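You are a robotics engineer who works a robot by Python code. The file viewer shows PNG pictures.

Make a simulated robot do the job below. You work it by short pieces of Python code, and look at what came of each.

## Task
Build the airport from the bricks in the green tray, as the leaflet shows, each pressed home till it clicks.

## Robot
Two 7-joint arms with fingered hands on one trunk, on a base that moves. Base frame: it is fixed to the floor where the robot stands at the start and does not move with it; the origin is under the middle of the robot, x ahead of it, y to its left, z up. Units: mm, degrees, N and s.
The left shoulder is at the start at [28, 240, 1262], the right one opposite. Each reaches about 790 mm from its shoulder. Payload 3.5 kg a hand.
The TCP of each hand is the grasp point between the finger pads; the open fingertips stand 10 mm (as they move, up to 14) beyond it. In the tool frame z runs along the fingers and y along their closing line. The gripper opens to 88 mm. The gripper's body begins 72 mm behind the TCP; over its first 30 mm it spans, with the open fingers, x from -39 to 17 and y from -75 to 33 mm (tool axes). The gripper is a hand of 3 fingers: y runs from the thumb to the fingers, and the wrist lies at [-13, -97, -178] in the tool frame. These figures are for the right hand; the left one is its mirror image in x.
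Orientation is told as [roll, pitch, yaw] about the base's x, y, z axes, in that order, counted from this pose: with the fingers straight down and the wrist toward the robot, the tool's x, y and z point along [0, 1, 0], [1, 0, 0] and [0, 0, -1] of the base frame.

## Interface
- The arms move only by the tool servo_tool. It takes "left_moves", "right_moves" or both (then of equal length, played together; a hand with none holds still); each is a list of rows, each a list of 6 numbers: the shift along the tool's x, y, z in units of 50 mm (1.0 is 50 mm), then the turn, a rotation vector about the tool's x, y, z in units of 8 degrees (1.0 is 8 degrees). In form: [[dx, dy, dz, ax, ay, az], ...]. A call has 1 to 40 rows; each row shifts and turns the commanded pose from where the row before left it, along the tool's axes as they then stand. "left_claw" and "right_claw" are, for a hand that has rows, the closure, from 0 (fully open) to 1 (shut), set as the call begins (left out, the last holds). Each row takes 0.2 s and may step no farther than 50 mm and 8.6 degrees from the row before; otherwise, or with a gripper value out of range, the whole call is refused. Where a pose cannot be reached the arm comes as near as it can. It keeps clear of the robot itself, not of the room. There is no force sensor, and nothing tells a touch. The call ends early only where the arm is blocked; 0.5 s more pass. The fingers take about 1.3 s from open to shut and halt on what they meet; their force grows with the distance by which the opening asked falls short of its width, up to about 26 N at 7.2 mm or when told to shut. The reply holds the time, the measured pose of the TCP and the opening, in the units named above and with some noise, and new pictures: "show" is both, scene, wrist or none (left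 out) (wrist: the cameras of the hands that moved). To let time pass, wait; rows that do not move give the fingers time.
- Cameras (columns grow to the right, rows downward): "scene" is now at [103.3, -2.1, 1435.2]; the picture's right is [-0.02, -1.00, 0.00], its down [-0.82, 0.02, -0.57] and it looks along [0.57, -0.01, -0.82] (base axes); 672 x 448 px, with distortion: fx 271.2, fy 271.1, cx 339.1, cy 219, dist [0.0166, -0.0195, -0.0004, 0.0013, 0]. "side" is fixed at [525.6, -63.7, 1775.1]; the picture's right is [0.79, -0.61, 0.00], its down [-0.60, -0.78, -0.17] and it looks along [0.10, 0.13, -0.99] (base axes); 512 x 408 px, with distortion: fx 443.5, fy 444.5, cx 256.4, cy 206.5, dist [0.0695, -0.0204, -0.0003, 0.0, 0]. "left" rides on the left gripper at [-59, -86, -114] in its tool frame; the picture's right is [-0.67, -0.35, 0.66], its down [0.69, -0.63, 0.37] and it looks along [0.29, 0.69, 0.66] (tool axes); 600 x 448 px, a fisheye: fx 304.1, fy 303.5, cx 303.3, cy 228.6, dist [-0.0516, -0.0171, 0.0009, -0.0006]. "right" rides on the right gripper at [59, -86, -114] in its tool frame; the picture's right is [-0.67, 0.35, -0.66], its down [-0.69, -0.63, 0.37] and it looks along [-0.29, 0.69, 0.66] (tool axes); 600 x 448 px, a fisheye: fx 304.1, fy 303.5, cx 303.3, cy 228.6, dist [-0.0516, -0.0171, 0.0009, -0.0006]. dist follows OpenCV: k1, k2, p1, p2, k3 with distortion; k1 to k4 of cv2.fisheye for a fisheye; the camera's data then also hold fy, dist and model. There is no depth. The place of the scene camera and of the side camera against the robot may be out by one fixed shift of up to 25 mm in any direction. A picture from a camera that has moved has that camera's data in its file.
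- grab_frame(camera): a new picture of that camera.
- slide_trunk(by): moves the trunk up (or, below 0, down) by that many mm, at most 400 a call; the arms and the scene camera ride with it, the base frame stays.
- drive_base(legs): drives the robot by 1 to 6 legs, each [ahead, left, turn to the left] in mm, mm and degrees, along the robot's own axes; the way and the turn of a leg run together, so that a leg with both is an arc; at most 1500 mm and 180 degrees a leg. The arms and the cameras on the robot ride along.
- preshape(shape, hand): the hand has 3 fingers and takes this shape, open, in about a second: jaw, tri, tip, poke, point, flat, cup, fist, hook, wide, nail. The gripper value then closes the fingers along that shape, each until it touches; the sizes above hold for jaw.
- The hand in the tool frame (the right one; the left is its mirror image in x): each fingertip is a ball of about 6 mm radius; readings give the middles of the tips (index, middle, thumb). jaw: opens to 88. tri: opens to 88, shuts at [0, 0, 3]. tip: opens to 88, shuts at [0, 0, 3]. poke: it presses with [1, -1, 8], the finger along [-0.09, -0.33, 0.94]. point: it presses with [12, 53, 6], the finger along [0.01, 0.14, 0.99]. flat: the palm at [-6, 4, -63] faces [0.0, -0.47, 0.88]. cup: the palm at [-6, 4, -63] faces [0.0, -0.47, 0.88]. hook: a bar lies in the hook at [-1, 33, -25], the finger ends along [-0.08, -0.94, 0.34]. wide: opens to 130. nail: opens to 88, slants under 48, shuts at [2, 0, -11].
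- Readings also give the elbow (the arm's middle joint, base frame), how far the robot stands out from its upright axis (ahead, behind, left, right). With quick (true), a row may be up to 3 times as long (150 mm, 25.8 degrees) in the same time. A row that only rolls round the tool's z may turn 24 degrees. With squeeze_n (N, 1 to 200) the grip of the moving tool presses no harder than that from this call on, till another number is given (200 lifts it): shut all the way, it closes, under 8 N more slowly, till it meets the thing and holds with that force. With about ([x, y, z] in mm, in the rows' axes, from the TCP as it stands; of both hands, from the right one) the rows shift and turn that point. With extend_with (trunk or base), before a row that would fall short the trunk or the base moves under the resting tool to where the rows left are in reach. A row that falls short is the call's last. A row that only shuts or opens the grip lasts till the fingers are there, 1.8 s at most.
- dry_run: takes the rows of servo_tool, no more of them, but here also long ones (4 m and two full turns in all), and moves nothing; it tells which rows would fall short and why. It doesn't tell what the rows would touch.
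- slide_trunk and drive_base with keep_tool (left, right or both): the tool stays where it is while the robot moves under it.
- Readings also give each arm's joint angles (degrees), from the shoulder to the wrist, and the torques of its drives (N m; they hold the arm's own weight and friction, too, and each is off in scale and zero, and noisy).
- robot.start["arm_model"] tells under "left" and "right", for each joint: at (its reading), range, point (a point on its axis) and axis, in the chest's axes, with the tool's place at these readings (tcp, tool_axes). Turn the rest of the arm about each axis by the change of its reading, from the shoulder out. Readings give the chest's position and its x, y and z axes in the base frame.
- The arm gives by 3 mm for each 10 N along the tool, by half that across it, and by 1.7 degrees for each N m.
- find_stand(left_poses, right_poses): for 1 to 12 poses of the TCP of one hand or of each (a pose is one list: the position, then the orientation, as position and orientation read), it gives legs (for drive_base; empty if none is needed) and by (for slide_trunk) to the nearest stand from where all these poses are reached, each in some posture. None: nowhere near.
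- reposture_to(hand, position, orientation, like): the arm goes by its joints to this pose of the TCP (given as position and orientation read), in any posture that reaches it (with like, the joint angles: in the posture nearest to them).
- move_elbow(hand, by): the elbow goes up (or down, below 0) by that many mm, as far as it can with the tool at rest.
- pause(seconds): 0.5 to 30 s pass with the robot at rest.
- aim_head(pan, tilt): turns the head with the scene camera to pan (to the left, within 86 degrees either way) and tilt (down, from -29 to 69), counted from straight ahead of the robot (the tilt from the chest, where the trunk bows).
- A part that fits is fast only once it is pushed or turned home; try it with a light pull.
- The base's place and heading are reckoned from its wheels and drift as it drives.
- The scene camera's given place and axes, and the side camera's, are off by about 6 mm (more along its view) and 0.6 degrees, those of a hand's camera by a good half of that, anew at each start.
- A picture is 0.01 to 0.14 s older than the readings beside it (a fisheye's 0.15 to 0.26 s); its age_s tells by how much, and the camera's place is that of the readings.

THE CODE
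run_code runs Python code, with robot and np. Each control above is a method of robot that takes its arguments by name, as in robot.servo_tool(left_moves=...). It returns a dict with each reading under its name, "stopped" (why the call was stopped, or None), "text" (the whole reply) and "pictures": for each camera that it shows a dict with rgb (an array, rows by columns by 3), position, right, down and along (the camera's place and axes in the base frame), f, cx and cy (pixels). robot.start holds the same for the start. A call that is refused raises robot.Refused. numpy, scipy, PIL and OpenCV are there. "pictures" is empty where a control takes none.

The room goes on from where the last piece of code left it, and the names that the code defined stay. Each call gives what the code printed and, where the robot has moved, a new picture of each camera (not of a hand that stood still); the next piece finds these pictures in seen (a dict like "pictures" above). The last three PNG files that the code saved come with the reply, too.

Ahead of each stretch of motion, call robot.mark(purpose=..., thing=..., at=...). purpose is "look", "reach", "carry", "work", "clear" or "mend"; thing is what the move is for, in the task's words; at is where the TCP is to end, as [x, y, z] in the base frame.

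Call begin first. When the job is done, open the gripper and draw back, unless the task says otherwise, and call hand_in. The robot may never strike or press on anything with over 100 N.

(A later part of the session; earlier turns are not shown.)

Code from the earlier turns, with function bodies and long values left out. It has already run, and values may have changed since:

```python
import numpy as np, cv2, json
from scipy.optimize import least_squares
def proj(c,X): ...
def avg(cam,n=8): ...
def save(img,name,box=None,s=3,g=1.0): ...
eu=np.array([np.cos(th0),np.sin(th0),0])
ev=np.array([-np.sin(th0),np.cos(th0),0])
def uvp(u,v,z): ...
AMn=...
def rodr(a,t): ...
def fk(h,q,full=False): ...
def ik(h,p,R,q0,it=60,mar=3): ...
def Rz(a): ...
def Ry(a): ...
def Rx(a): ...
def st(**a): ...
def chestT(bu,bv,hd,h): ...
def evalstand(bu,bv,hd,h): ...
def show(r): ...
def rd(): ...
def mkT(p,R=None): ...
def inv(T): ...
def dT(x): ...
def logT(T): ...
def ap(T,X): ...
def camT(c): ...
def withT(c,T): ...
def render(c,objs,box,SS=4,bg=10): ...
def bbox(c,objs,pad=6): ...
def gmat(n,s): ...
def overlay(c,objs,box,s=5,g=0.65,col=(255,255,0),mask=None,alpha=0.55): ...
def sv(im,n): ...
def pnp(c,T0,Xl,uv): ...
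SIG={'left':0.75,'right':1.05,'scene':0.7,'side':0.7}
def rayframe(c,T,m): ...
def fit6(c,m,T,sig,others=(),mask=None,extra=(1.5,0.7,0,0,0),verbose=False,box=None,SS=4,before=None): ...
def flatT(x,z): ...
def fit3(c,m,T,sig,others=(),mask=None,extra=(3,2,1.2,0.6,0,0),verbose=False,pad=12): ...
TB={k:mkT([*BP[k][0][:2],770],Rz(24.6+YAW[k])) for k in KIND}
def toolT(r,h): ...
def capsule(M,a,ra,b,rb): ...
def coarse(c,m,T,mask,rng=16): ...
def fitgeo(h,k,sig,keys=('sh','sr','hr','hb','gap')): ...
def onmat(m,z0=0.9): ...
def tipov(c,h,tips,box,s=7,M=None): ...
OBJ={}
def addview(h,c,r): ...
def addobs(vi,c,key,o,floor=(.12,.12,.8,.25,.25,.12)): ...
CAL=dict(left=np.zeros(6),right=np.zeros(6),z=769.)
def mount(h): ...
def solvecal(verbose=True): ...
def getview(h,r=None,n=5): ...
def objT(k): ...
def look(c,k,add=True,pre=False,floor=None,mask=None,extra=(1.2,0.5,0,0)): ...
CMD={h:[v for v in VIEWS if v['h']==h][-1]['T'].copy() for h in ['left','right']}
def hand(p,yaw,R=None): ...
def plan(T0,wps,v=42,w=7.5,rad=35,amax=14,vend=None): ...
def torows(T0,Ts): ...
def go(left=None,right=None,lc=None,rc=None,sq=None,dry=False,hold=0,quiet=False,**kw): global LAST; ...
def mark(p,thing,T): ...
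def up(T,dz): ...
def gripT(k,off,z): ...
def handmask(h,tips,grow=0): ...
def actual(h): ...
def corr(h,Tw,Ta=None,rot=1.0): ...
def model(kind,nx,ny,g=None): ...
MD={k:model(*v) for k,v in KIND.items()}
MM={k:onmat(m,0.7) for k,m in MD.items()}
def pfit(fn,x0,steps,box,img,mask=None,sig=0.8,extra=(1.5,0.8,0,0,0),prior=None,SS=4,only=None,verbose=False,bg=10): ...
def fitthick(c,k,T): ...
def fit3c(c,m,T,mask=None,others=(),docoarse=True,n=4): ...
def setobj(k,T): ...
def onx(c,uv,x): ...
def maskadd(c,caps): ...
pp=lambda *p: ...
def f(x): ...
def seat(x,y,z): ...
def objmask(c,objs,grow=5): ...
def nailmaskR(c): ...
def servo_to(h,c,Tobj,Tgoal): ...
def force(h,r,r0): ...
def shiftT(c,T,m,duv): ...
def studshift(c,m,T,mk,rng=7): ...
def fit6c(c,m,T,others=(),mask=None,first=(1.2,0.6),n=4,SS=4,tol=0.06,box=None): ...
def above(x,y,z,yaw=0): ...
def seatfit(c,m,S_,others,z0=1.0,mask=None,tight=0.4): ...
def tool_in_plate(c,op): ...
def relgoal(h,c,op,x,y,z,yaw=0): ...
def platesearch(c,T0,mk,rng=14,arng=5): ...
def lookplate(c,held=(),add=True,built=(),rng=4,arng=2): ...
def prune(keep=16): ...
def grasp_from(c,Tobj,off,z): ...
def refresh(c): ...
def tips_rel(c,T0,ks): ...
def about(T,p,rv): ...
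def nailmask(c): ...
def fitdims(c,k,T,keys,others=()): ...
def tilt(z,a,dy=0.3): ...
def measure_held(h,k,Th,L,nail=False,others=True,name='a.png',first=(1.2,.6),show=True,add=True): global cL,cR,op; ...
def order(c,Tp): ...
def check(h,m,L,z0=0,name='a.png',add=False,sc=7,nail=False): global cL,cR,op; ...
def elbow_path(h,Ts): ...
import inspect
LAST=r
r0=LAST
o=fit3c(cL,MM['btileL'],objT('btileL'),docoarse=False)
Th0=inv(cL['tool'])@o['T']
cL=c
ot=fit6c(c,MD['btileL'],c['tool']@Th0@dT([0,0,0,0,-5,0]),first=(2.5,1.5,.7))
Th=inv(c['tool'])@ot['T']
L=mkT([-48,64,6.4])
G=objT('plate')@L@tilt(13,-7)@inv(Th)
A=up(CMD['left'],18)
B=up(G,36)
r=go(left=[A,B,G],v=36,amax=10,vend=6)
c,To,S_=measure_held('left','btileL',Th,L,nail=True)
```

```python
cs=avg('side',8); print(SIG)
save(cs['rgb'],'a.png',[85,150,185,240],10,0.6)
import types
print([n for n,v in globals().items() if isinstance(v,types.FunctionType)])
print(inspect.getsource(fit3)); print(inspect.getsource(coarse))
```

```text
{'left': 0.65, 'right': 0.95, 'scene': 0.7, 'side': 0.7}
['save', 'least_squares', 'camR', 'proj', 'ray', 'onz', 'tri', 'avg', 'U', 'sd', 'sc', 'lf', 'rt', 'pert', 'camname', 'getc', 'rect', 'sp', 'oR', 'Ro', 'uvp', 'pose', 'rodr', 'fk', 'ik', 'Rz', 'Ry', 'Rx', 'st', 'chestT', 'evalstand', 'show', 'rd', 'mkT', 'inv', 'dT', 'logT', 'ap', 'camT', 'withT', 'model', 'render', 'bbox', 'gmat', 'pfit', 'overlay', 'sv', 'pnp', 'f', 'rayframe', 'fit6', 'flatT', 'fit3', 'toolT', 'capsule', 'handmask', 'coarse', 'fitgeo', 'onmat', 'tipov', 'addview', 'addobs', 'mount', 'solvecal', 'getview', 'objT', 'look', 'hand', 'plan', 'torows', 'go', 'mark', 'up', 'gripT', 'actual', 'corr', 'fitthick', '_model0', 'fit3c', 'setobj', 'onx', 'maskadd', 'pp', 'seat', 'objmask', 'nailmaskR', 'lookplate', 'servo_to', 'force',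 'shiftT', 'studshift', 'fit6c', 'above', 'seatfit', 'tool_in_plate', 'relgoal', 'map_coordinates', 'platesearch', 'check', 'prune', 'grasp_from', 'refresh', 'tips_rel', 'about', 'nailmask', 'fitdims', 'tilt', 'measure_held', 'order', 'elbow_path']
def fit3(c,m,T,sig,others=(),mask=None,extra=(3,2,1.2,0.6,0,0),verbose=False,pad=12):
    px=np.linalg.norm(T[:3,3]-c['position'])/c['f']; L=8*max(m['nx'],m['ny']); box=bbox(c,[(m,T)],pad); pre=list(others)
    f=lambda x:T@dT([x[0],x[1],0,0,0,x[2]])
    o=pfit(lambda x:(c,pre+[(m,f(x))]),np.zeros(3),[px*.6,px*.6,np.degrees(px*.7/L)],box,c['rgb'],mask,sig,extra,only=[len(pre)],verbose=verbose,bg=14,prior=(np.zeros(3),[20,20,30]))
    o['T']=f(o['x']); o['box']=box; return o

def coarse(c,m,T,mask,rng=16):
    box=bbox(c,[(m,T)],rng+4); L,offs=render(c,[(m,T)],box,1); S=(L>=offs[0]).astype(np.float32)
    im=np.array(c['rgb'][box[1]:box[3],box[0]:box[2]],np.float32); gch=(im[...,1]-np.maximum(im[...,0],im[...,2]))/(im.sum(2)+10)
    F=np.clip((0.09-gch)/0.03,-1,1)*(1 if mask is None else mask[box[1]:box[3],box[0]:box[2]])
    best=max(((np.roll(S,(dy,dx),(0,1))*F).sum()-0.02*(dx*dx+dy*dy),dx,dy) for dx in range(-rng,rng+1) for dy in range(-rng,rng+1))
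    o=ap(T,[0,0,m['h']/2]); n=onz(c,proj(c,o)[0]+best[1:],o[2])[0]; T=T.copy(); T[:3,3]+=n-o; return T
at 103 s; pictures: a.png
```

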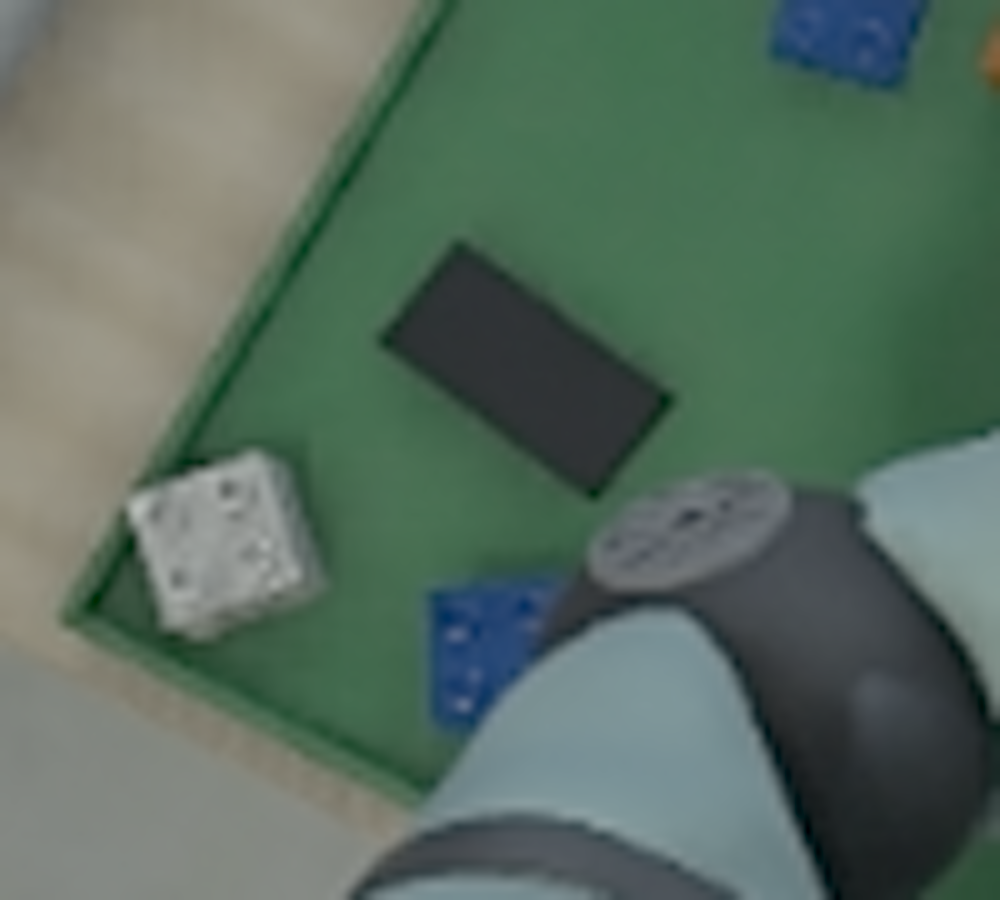

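```python
def sidefit(cs,k,T,co=True):
    if co: T=coarse(cs,MM[k],T,None,rng=7)
    o=fit3(cs,MM[k],T,SIG['side'],extra=(1.5,.7,0,0),pad=6); o=fit3(cs,MM[k],o['T'],SIG['side'],extra=(0,0),pad=5); return o
PTS=[]
for k in ['w22','blueplate','or23','yel22','w24','redA','slopeB','purple','blueR','bslope','lb23','oround','yround','redB']:
    o=sidefit(cs,k,objT(k)); l=logT(o['T']); print(k,(l[:2]-OBJ[k][:2]).round(1),round(l[5]-OBJ[k][2],1),round(o['rms'],1))
    PTS.append((ap(objT(k),[0,0,MM[k]['h']]),proj(cs,ap(o['T'],[0,0,MM[k]['h']]))[0]))
P3=np.array([p[0] for p in PTS]); P2=np.array([p[1] for p in PTS]); Ts0=camT(cs)
s=least_squares(lambda x:np.r_[((proj(withT(cs,Ts0@dT(x)),P3)-P2)/.3).ravel(),x/np.array([15,15,15,.6,.6,.6])],np.zeros(6),loss='soft_l1')
SIDET=Ts0@dT(s.x); print(s.x, (s.fun[:-6]*.3).round(1))
cs=withT(cs,SIDET)
T=objT('btileL')@dT([0,12,0,0,0,-6]); o=sidefit(cs,'btileL',T); print(logT(o['T']),o['rms'])
Tt=o['T']
for k in ['blueL','w22']: print(k,logT(inv(Tt)@objT(k)))
for k in ['slopeA','lb24']:
    T=TB[k].copy(); T[2,3]=CAL['z']; o=sidefit(cs,k,T); print(k,logT(o['T']),o['rms']); TB[k]=o['T']
```

```text
w22 [10.3  1.6] 0.4 10.6
blueplate [6.3 1. ] 0.2 3.2
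or23 [5.7 1.9] -1.5 4.9
yel22 [6.6 0.3] 0.5 5.4
w24 [5.4 0.9] -0.2 5.3
redA [3.9 2.6] 0.4 2.9
slopeB [2.3 3.4] -1.5 3.6
purple [2.4 6. ] -0.3 3.8
blueR [2.1 6.7] -1.1 3.0
bslope [5.4 6.4] -0.4 3.1
lb23 [-0.1  8.6] 0.1 4.5
oround [0.2 7.8] -0.5 4.3
yround [-0.4  6.6] 0.0 3.9
redB [-1.1  7.4] -0.4 3.8
[  2.01  -3.39 -16.79  -0.53  -0.17  -0.25] [-0.2 -0.   0.1 -0.2  0.2 -0.1 -0.1  0.2 -0.3 -0.1  0.   0.3  0.2  0.2  0.1  0.1 -0.   0.1 -1.2 -0.   0.2 -0.3 -0.1 -0.1  0.1 -0.1  0.1 -0. ]
[431.09 273.2  766.06   0.     0.    16.24] 3.7873136109395555
blueL [-54.91 -41.46   0.     0.     0.   -48.63]
w22 [-72.87  26.92   0.     0.     0.   -33.31]
slopeA [755.35 303.21 766.06   0.     0.   -51.26] 3.1016447612228126
lb24 [ 962.91 -160.43  766.06    0.      0.     98.51] 3.770368578599101
at 103 s; pictures: none, as the robot has not moved
```

```python
setobj('btileL',Tt)
G=gripT('btileL',(0,0),10); G[:3,3]+=[1.0,2.8,-1.2]
mark('mend','black tile',G)
A=up(CMD['left'],36); B=up(G,48)
r=go(left=[A,B,G],lc=0.555,vend=8)
c=getview('left'); nailmask(c); cL=c
o=fit3c(c,MM['btileL'],objT('btileL'),docoarse=False); print(logT(o['T']),o['rms'])
o6=fit6c(c,MM['btileL'],o['T']); print(logT(o6['T']))
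ob=fit6c(c,MM['blueL'],objT('blueL')); print(logT(ob['T']))
print('tips in tile',ap(inv(o['T'])@c['tool'],LAST['left_fingertips']))
sv(overlay(c,[(MM['btileL'],o['T'])],[200,150,460,400],4,alpha=.3),'a.png')
```

```text
left n 17 t 107.0 stop None pos [431.2, 275.1, 774.1] err [-0.89 -0.9  -0.76] [-0.41 -0.02  0.26] w 39.5 tips [[-0.6, 24.9, -11.3], [8.8, -3.4, -40.1], [0.0, -26.7, -12.4]] elb [93.2, 231.8, 1116.0] q [-30.0, 78.8, -5.1, 119.0, 46.1, -28.6, 41.4] tq [1.39, 11.1, 3.28, 2.84, -0.1, 0.42, 0.0] chest z 1163.8
[431.61 272.34 766.06   0.     0.    16.72] 2.499185027259813
[431.96 272.76 765.53   0.95   1.19  16.74]
[390.95 217.2  765.82   0.03  -0.03 -32.3 ]
tips in tile [[ 25.49   1.46  19.33]
 [ -2.71  11.19  48.12]
 [-26.1    2.3   20.52]]
at 107 s; pictures: scene, left, side, a.png
```

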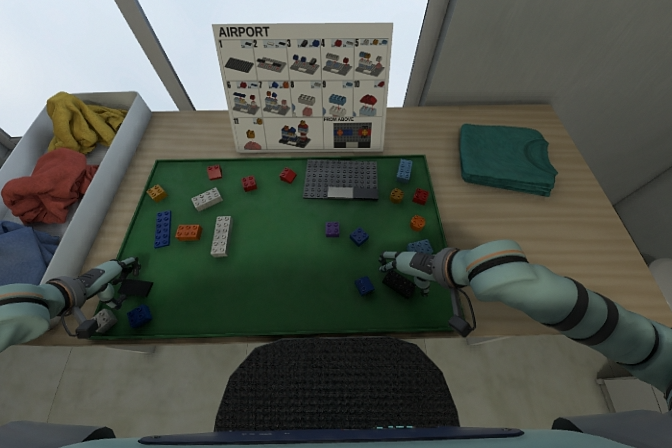

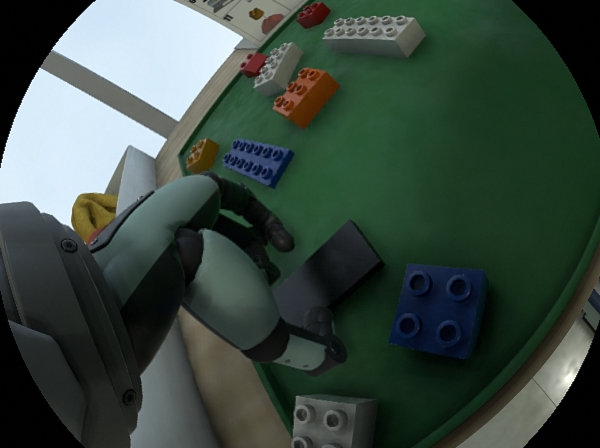

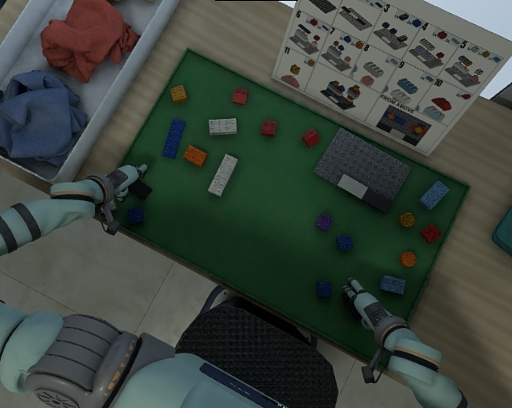

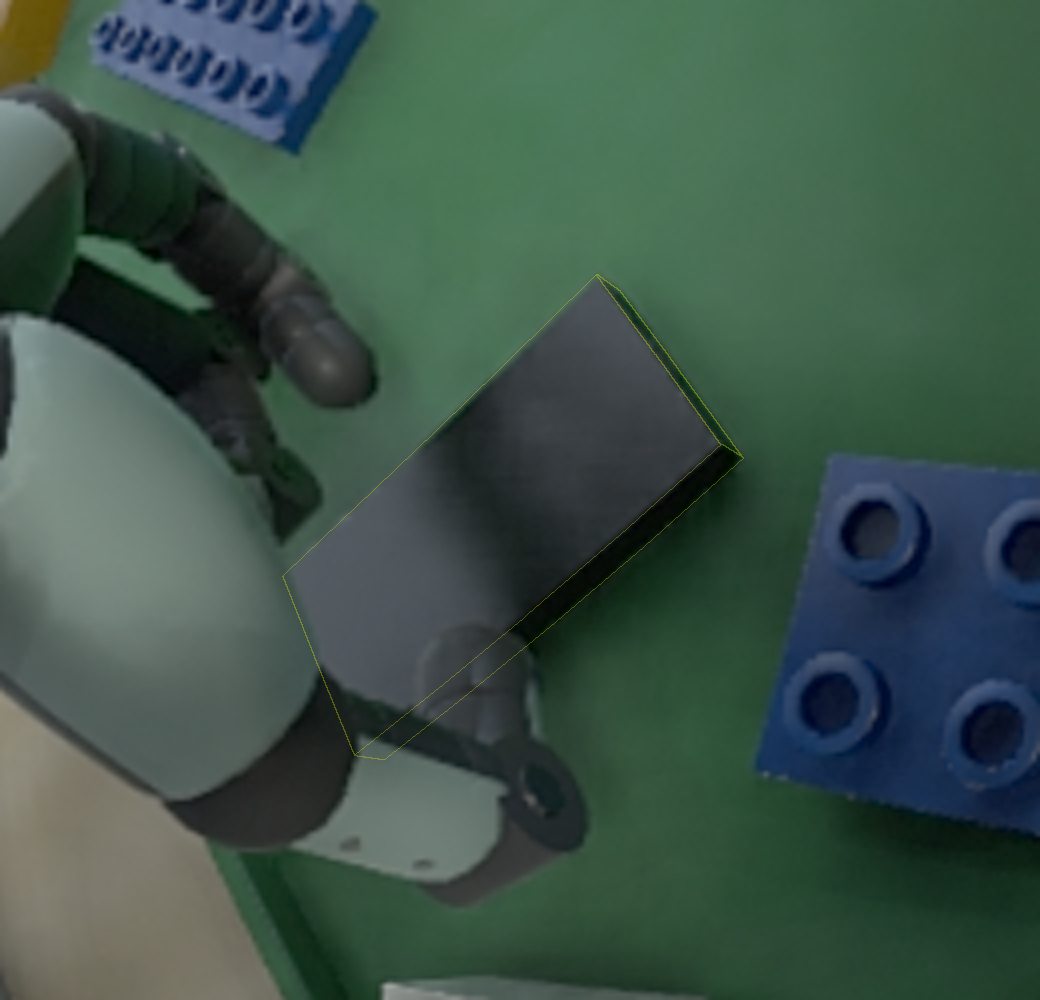

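```python
Tt=o['T']; G=grasp_from(cL,Tt,(0.5,0.2),-5.6); G[2,3]=758.3; r0=LAST
mark('mend','black tile',G)
r=go(left=[G],v=8,amax=4); print(force('left',r,r0))
r=go(left=[G],lc=0.72,sq=5)
c=getview('left'); nailmask(c)
o=fit3c(c,MM['btileL'],Tt,docoarse=False); Th0=inv(c['tool'])@o['T']; print('tips in tile',ap(inv(Th0),LAST['left_fingertips']))
G=up(CMD['left'],34); mark('carry','black tile',G)
r=go(left=[G],v=8,amax=8)
c=getview('left'); nailmask(c); cL=c
ot=fit6c(c,MD['btileL'],c['tool']@Th0@dT([0,0,0,0,-5,0]),first=(2.5,1.5,.7)); print(logT(ot['T']),ot['rms'],ot['sd'])
Th=inv(c['tool'])@ot['T']; print('rel to grip',logT(inv(Th0)@Th)); print('tips in tile',ap(inv(Th),LAST['left_fingertips']))
sv(overlay(c,[(MD['btileL'],ot['T'])],[200,150,460,400],4,alpha=.3),'a.png')
```

```text
left n 4 t 108.2 stop None pos [431.4, 272.1, 761.7] err [-1.16 -2.06  3.4 ] [-0.07 -0.43 -0.  ] w 40.4 tips [[-0.6, 26.2, -10.2], [8.8, -3.4, -40.1], [0.0, -26.7, -12.4]] elb [96.4, 224.5, 1095.8] q [-28.0, 75.4, -7.3, 117.6, 43.6, -29.2, 40.5] tq [0.04, 10.09, 1.38, 1.79, 0.02, -0.08, -0.09] chest z 1163.5
[-0.27 -0.02  6.81]
left n 1 t 108.9 stop None pos [433.4, 272.7, 760.5] err [ 0.84 -1.46  2.2 ] [-0.12 -0.24 -0.1 ] w 30.8 tips [[-1.0, 18.9, -11.1], [8.8, -3.4, -40.1], [-1.3, -22.5, -12.3]] elb [96.4, 224.5, 1095.8] q [-28.0, 75.4, -7.4, 117.5, 43.6, -29.1, 40.4] tq [-0.89, 9.58, 1.19, 1.42, 0.07, -0.43, -0.09] chest z 1163.4
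tips in tile [[ 19.37  -1.78   5.06]
 [ -3.05   7.98  33.97]
 [-22.03  -2.     6.05]]
left n 5 t 110.3 stop None pos [431.0, 271.0, 794.5] err [-1.56 -3.16  2.2 ] [-0.22 -0.27 -0.  ] w 24.4 tips [[-2.2, 18.0, -9.3], [7.1, -2.8, -40.0], [-1.3, -19.3, -10.3]] elb [91.2, 232.9, 1125.1] q [-34.2, 80.2, 0.0, 122.2, 46.2, -29.9, 43.5] tq [1.29, 10.71, 3.13, 2.32, -0.16, 0.47, -0.05] chest z 1164.2
[443.57 281.87 770.23 -43.67 -11.64   9.96] 5.7730551388011255 [0.98 0.55 5.66 1.16 1.49 1.43]
rel to grip [ 15.53   5.76 -29.74 -44.81  -5.2   -5.78]
tips in tile [[  7.35 -28.82  16.98]
 [-10.29 -46.28  46.07]
 [-29.58 -33.34  19.89]]
at 110 s; pictures: scene, left, side, a.png
```

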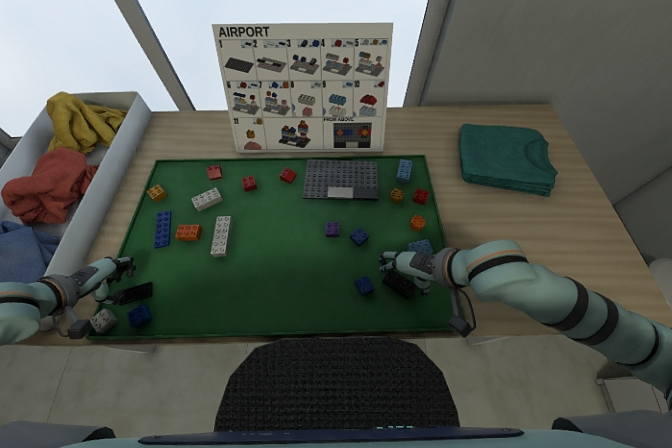

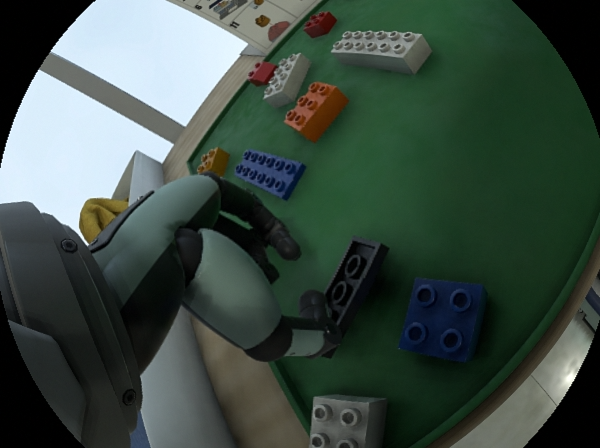

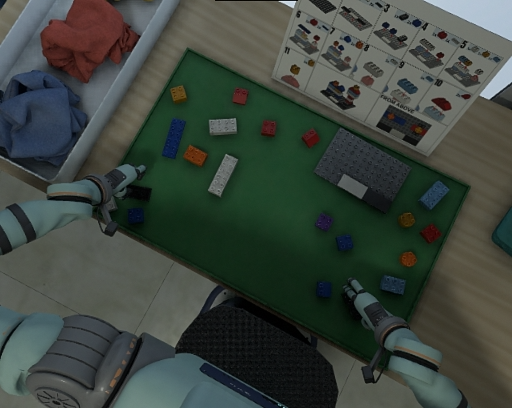

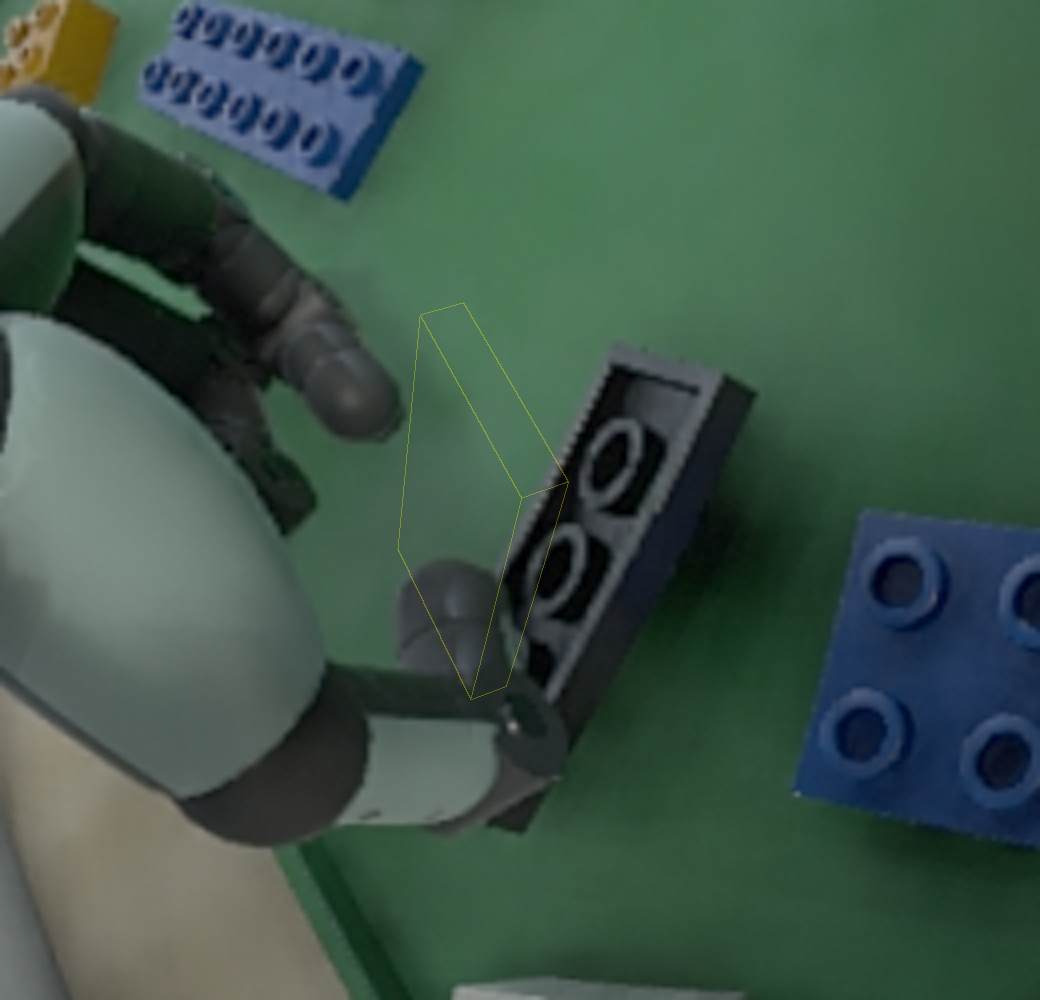

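```python
c=getview('left',n=8); cL=c; cs=withT(avg('side',8),SIDET); csc=avg('scene',8)
save(c['rgb'],'a.png',[290,215,420,375],7,0.5)
save(cs['rgb'],'b.png',[90,160,170,235],12,0.5)
save(csc['rgb'],'c.png',[85,250,175,340],10,0.5)
```

```text
at 110 s; pictures: a.png, b.png, c.png
```

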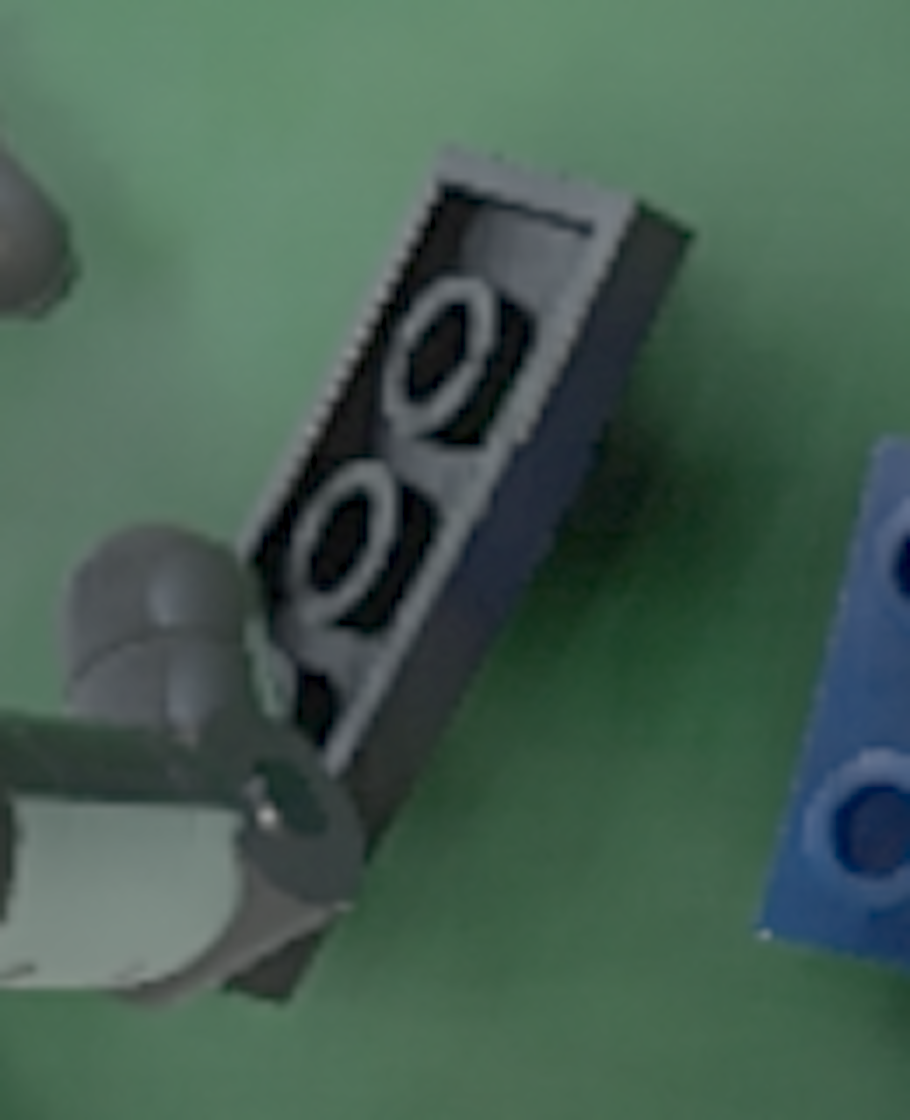

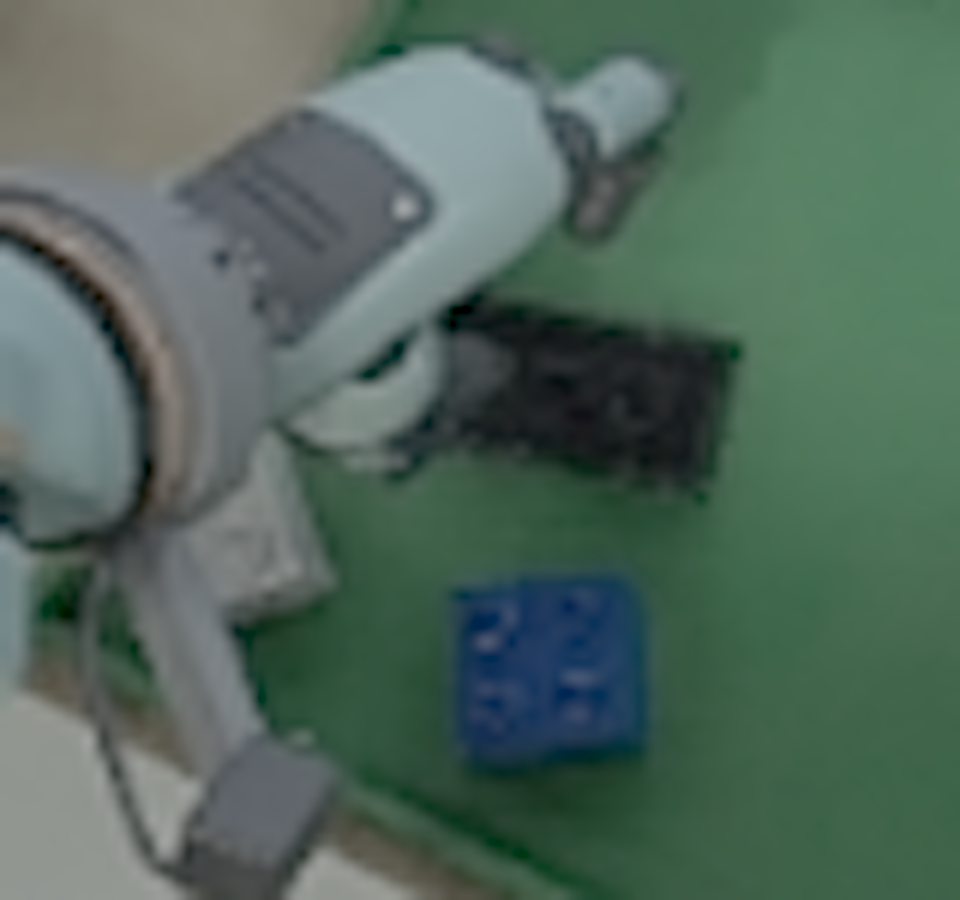

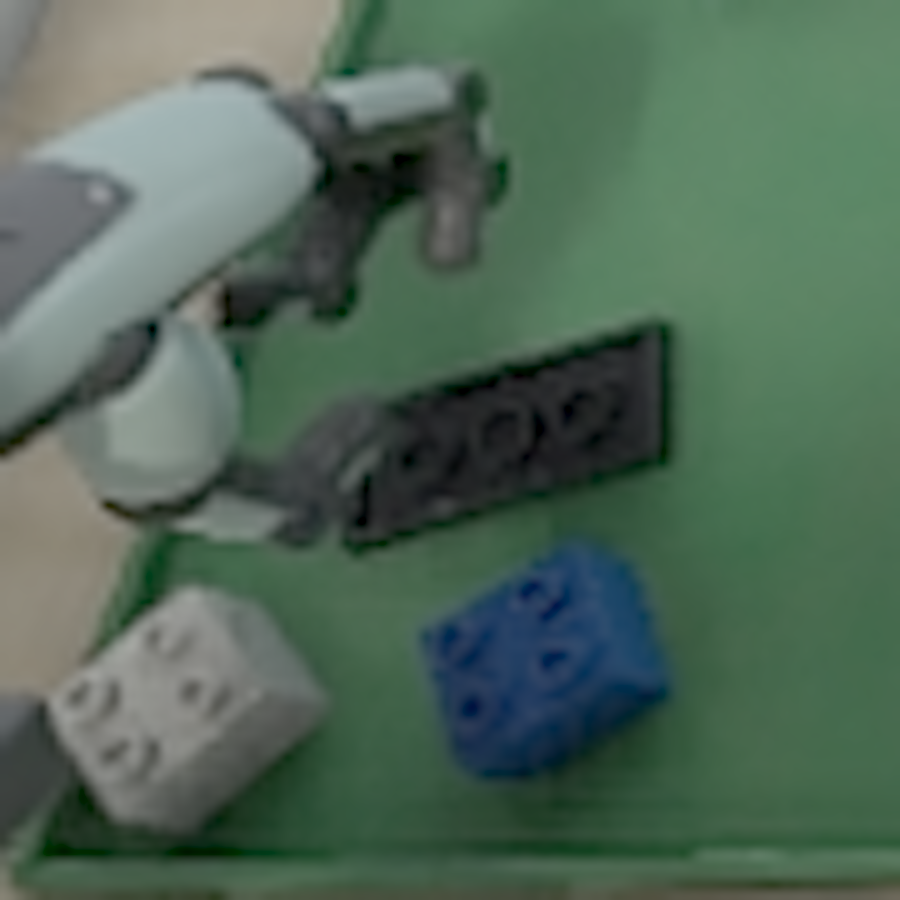

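```python
X=np.array([[-15.9,-31.9,0],[15.9,-31.9,0],[15.9,-31.9,6.4],[15.9,31.9,6.4],[0,-16,0],[0,0,0],[15.9,31.9,0]])
u=np.array([[445,150],[635,198],[692,235],[290,1000],[442,355],[343,540],[215,985]])/7+[290,215]-0.5+0.5/7
wt=np.array([1,1,1,1,1,1,.3])[:,None]
Ti=mkT([410,255,780],Rz(40)@Ry(-145))
us=np.array([[742,342],[706,497]])/12+[90,160]-0.5
s=least_squares(lambda x:np.r_[((proj(cL,ap(Ti@dT(x),X))-u)*wt).ravel()],np.zeros(6)); Tf=Ti@dT(s.x); print(s.fun.round(1))
box=np.array([[a,b,z] for a in(-16,16) for b in(-32,32) for z in(0,6.4)])
print(Tf.round(2)); print(np.c_[box,ap(Tf,box)-[0,0,CAL['z']]].round(1))
print('side pred',(proj(cs,ap(Tf,X[:2]))-us).round(1))
print('tips in tile',ap(inv(Tf)@cL['tool'],LAST['left_fingertips']))
sv(overlay(cL,[(MD['btileL'],Tf)],[290,215,420,375],6,alpha=.4),'a.png')
r=robot.grab_frame(camera='left'); print({k:v for k,v in r.items() if k not in('pictures',)}); print(r['pictures']['left'].get('age_s'))
```

```text
[-0.   0.  -0.5 -0.1  0.7  0.1 -0.  -0.  -0.4  0.1  0.2 -0.   0.1 -0.3]
[[ -0.66  -0.68  -0.33 426.65]
 [ -0.61   0.74  -0.29 267.22]
 [  0.43   0.01  -0.9  778.28]
 [  0.     0.     0.     1.  ]]
[[-16.  -32.    0.  458.9 253.4   5. ]
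 [-16.  -32.    6.4 456.8 251.6  -0.8]
 [-16.   32.    0.  415.6 300.6   5.6]
 [-16.   32.    6.4 413.5 298.8  -0.1]
 [ 16.  -32.    0.  437.7 233.8  18.8]
 [ 16.  -32.    6.4 435.6 232.   13.1]
 [ 16.   32.    0.  394.5 281.   19.5]
 [ 16.   32.    6.4 392.4 279.2  13.7]]
side pred [[ 0.3 -2. ]
 [-0.7 -4.1]]
tips in tile [[ -8.29  -9.5  -31.76]
 [ 18.22   8.3  -52.79]
 [ 21.85   7.67 -17.99]]
{'stopped': None, 'text': 'taken', 'taken': ''}
0.234
at 110 s; pictures: a.png
```

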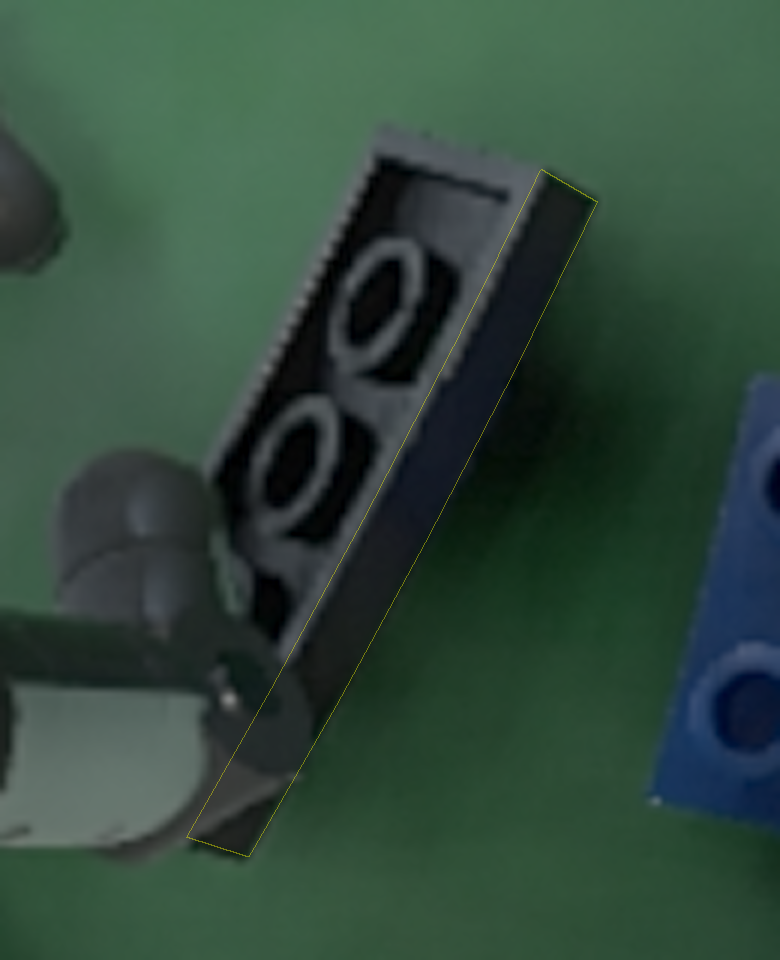

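```python
r=robot.pause(seconds=0.5); LAST=r
c=getview('left',n=6); nailmask(c); cL=c
save(c['rgb'],'a.png',[200,180,500,448],4,0.5)
```

```text
at 111 s; pictures: scene, side, a.png
```

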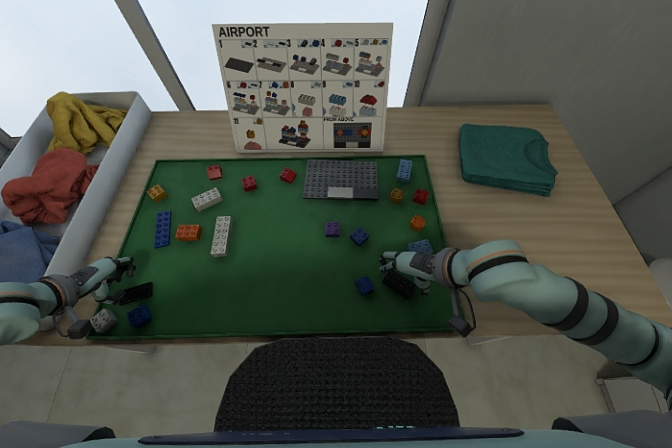

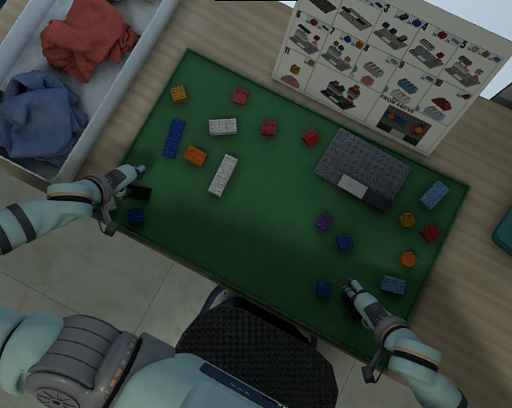

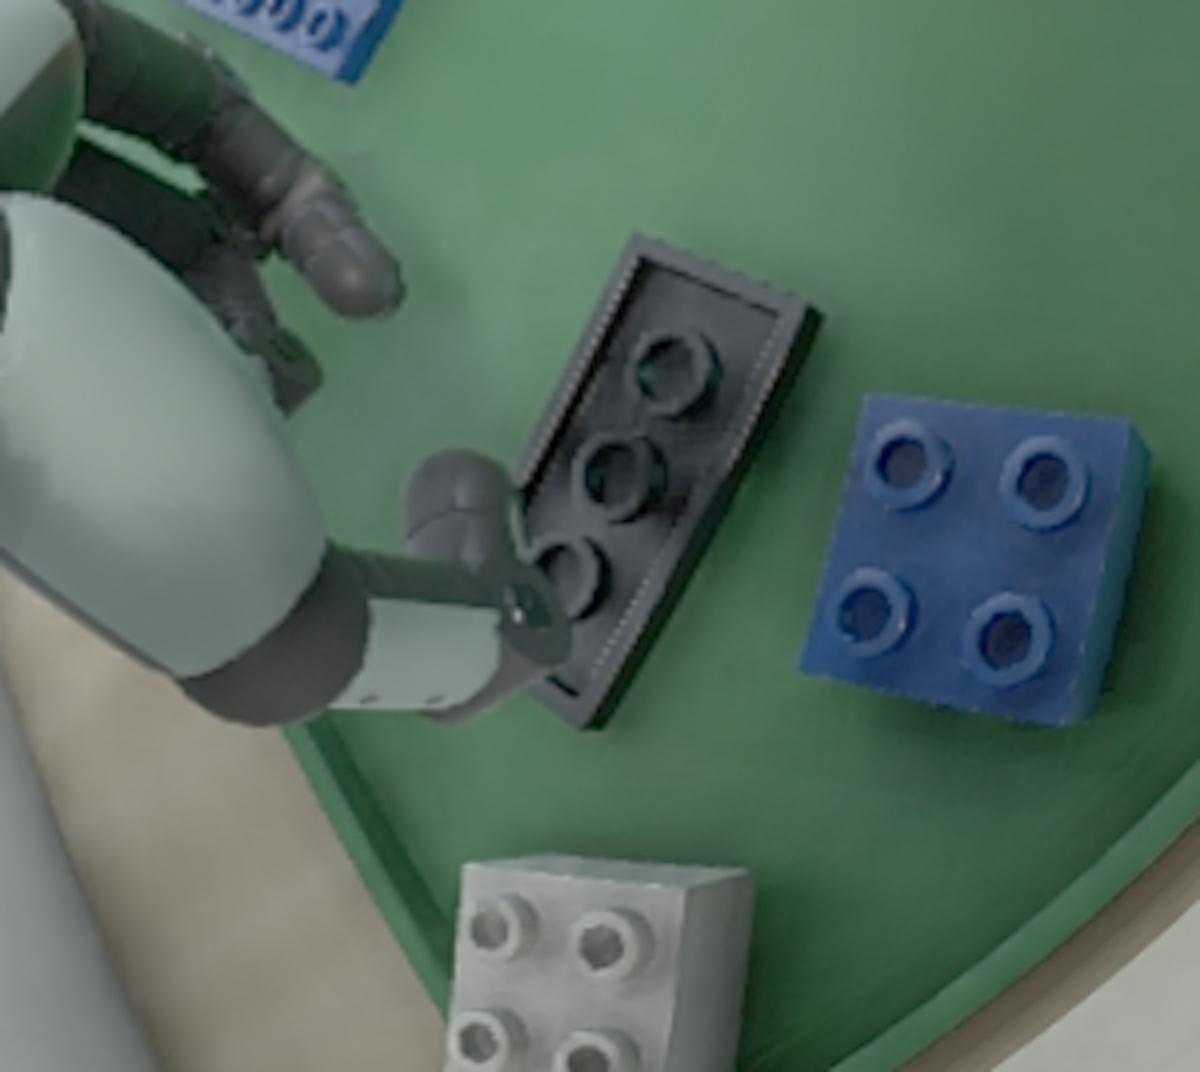

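```python
X=np.array([[15.9,-31.9,6.4],[-15.9,-31.9,6.4],[-15.9,31.9,6.4],[-15.9,-31.9,0],[0,-16,6.4],[0,0,6.4],[0,16,6.4]])
u=np.array([[635,235],[808,302],[585,730],[823,315],[671,367],[616,473],[563,578]])/4+[200,180]-0.5+0.125
s=least_squares(lambda x:(proj(cL,ap(flatT(x,CAL['z']),X))-u).ravel(),[425,265,42]); print(s.x,s.fun.round(1))
Tt=flatT(s.x,CAL['z']); setobj('btileL',Tt)
for k in ['blueL','w22']:
    o=fit3c(cL,MM[k],objT(k),docoarse=False); print(k,logT(o['T']),OBJ[k],'rel tile',logT(inv(Tt)@o['T']))
    if k=='blueL': Tb=o['T']
for h in ('left','right'): print(h,AMn[h]['rng'].round(0).tolist(),LAST[h+'_joint angles'])
def ikpath(h,Ts,q=None,T0=None,quiet=False):
    o=np.array(LAST['chest position']); Rc=np.array(LAST['chest axes']).T; q=np.array(LAST[h+'_joint angles']) if q is None else q; em=0
    for T in plan(CMD[h] if T0 is None else T0,Ts):
        q,e=ik(h,Rc.T@(T[:3,3]-o),Rc.T@T[:3,:3],q,20); em=max(em,e)
    P=fk(h,q,True)[2]@Rc.T+o
    if not quiet: print(h,'q',q.round(0),'e',round(e,1),'max',round(em,1),'elbow uvz',np.round([P[3]@eu,P[3]@ev,P[3][2]]),'wrist',np.round([P[5]@eu,P[5]@ev,P[5][2]]))
    return q,em
for u_,z_ in [(560,900),(620,900),(680,900),(620,980)]:
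  for pit in (0,20):
    print(u_,z_,pit)
    ikpath('left',[hand(uvp(u_,-340,z_),24.6,Ry(-pit)@Rx(-90))]); ikpath('right',[hand(uvp(u_,-340,z_+30),24.6,Ry(-pit)@Rx(90))])
print(hand([0,0,0],0,Rx(-90)).round(2))
```

```text
[421.86 262.84  42.96] [-0.7 -1.1  0.7 -0.5  0.3  0.7  1.6 -0.3 -1.1  0.6 -0.6  0.5 -0.8 -0.1]
blueL [390.13 217.49 766.06   0.     0.   -32.34] [389.96 218.04 -32.39] rel tile [-54.13 -11.56   0.     0.     0.   -75.3 ]
w22 [353.55 278.29 766.06   0.     0.   -16.9 ] [353.6  278.66 -17.07] rel tile [-39.46  57.86   0.     0.     0.   -59.86]
left [[-66.0, 170.0], [-23.0, 147.0], [-147.0, 147.0], [2.0, 144.0], [-164.0, 164.0], [-164.0, 164.0], [-172.0, 172.0]] [-34.1, 80.2, -0.1, 122.1, 46.2, -29.9, 43.5]
right [[-66.0, 170.0], [-23.0, 147.0], [-147.0, 147.0], [2.0, 144.0], [-164.0, 164.0], [-164.0, 164.0], [-172.0, 172.0]] [11.8, 52.4, -38.6, 139.1, 57.3, -75.1, 31.2]
560 900 0
left q [ 10.  42. -46. 119.  76.   4.  41.] e 0.1 max 0.1 elbow uvz [290.  64. 923.] wrist [ 463. -162.  887.]
right q [ -3.  15. -28. 122.  70. -30.  47.] e 0.1 max 0.1 elbow uvz [ 222. -666.  867.] wrist [ 463. -518.  917.]
560 900 20
left q [ 22.  47. -62. 112.  47.  32.  44.] e 0.0 max 0.1 elbow uvz [343.  76. 949.] wrist [ 473. -162.  855.]
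right q [ -2.  16. -29. 115. 115. -25. -15.] e 0.1 max 0.2 elbow uvz [ 230. -670.  867.] wrist [ 473. -518.  885.]
620 900 0
left q [ 11.  31. -34. 109. 105. -13.  20.] e 0.0 max 0.2 elbow uvz [301.  20. 897.] wrist [ 523. -162.  887.]
right q [  7.  15. -26. 113.  75. -30.  47.] e 0.1 max 0.2 elbow uvz [ 281. -664.  866.] wrist [ 523. -518.  917.]
620 900 20
left q [ 33.  47. -67. 102.  50.  37.  49.] e 0.0 max 0.1 elbow uvz [397.  65. 967.] wrist [ 533. -162.  855.]
right q [  7.  13. -25. 105. 116. -28. -12.] e 0.1 max 0.1 elbow uvz [ 282. -656.  865.] wrist [ 533. -518.  885.]
680 900 0
left q [ 18.  26. -30.  98. 111. -21.  18.] e 0.0 max 0.2 elbow uvz [341.  -8. 893.] wrist [ 583. -162.  887.]
right q [ 17.  15. -24. 102.  84. -28.  42.] e 0.1 max 0.2 elbow uvz [ 338. -663.  876.] wrist [ 583. -518.  917.]
680 900 20
left q [ 44.  44. -73.  91.  50.  42.  55.] e 0.0 max 0.2 elbow uvz [445.  45. 988.] wrist [ 593. -162.  855.]
right q [ 17.  10. -20.  94. 120. -33. -12.] e 0.1 max 0.1 elbow uvz [ 333. -638.  871.] wrist [ 593. -518.  885.]
620 980 0
left q [ 13.  31. -28. 122.  64. -24.  71.] e 0.2 max 0.2 elbow uvz [312.  20. 899.] wrist [ 523. -162.  967.]
right q [ 11.  12. -21. 124.  61. -44.  73.] e 0.1 max 0.2 elbow uvz [ 304. -648.  866.] wrist [ 523. -518.  997.]
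620 980 20
left q [ 30.  49. -54. 116.  67.  20.  42.] e 0.0 max 0.1 elbow uvz [383.  80. 972.] wrist [ 533. -162.  935.]
right q [ 13.  18. -26. 118.  82. -23.  29.] e 0.1 max 0.1 elbow uvz [ 312. -676.  873.] wrist [ 533. -518.  965.]
[[ 0.  1.  0.  0.]
 [ 0.  0. -1.  0.]
 [-1.  0. -0.  0.]
 [ 0.  0.  0.  1.]]
at 111 s; pictures: none, as the robot has not moved
```

```python
G=corr('left',Tt@hand([0,18.5,10.0],0,Ry(-0.5)),Ta=cL['tool']); G[2,3]=776.0
print(G.round(2))
mark('mend','black tile',G)
r=robot.preshape(shape='jaw',hand='left'); LAST=r; r0=r
r=go(left=[up(G,17),G],lc=0.53,sq=5,v=30,w=6,amax=10,vend=4,rad=12)
print(force('left',r,r0))
c=getview('left'); cL=c
save(c['rgb'],'a.png',[200,150,480,420],4,0.5)
ob=fit6c(c,MM['blueL'],Tb); print('blueL',logT(ob['T']))
print('tips in tile',ap(inv(Tt)@Tb@inv(ob['T'])@c['tool'],LAST['left_fingertips']))
```

```text
[[ -0.68   0.73   0.   410.76]
 [  0.73   0.68   0.01 278.94]
 [  0.01   0.01  -1.   776.  ]
 [  0.     0.     0.     1.  ]]
left n 10 t 114.3 stop None pos [409.1, 275.6, 775.9] err [-1.66 -3.34 -0.1 ] [-0.18  0.18 -0.08] w 41.5 tips [[-4.8, 26.4, 2.8], [8.7, 27.3, 3.3], [0.3, -27.4, 3.8]] elb [60.4, 171.7, 1043.7] q [-33.1, 58.9, 4.4, 126.4, 36.0, -56.8, 67.2] tq [-0.8, 10.02, 2.79, 3.86, -0.18, 0.15, -0.04] chest z 1164.3
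[ 5.82  0.82 -4.88]
blueL [389.69 217.11 765.68   0.29   0.13 -32.39]
tips in tile [[ 27.01  13.83   6.56]
 [ 27.91  27.33   6.06]
 [-26.79  18.94   5.52]]
at 114 s; pictures: scene, left, side, a.png
```

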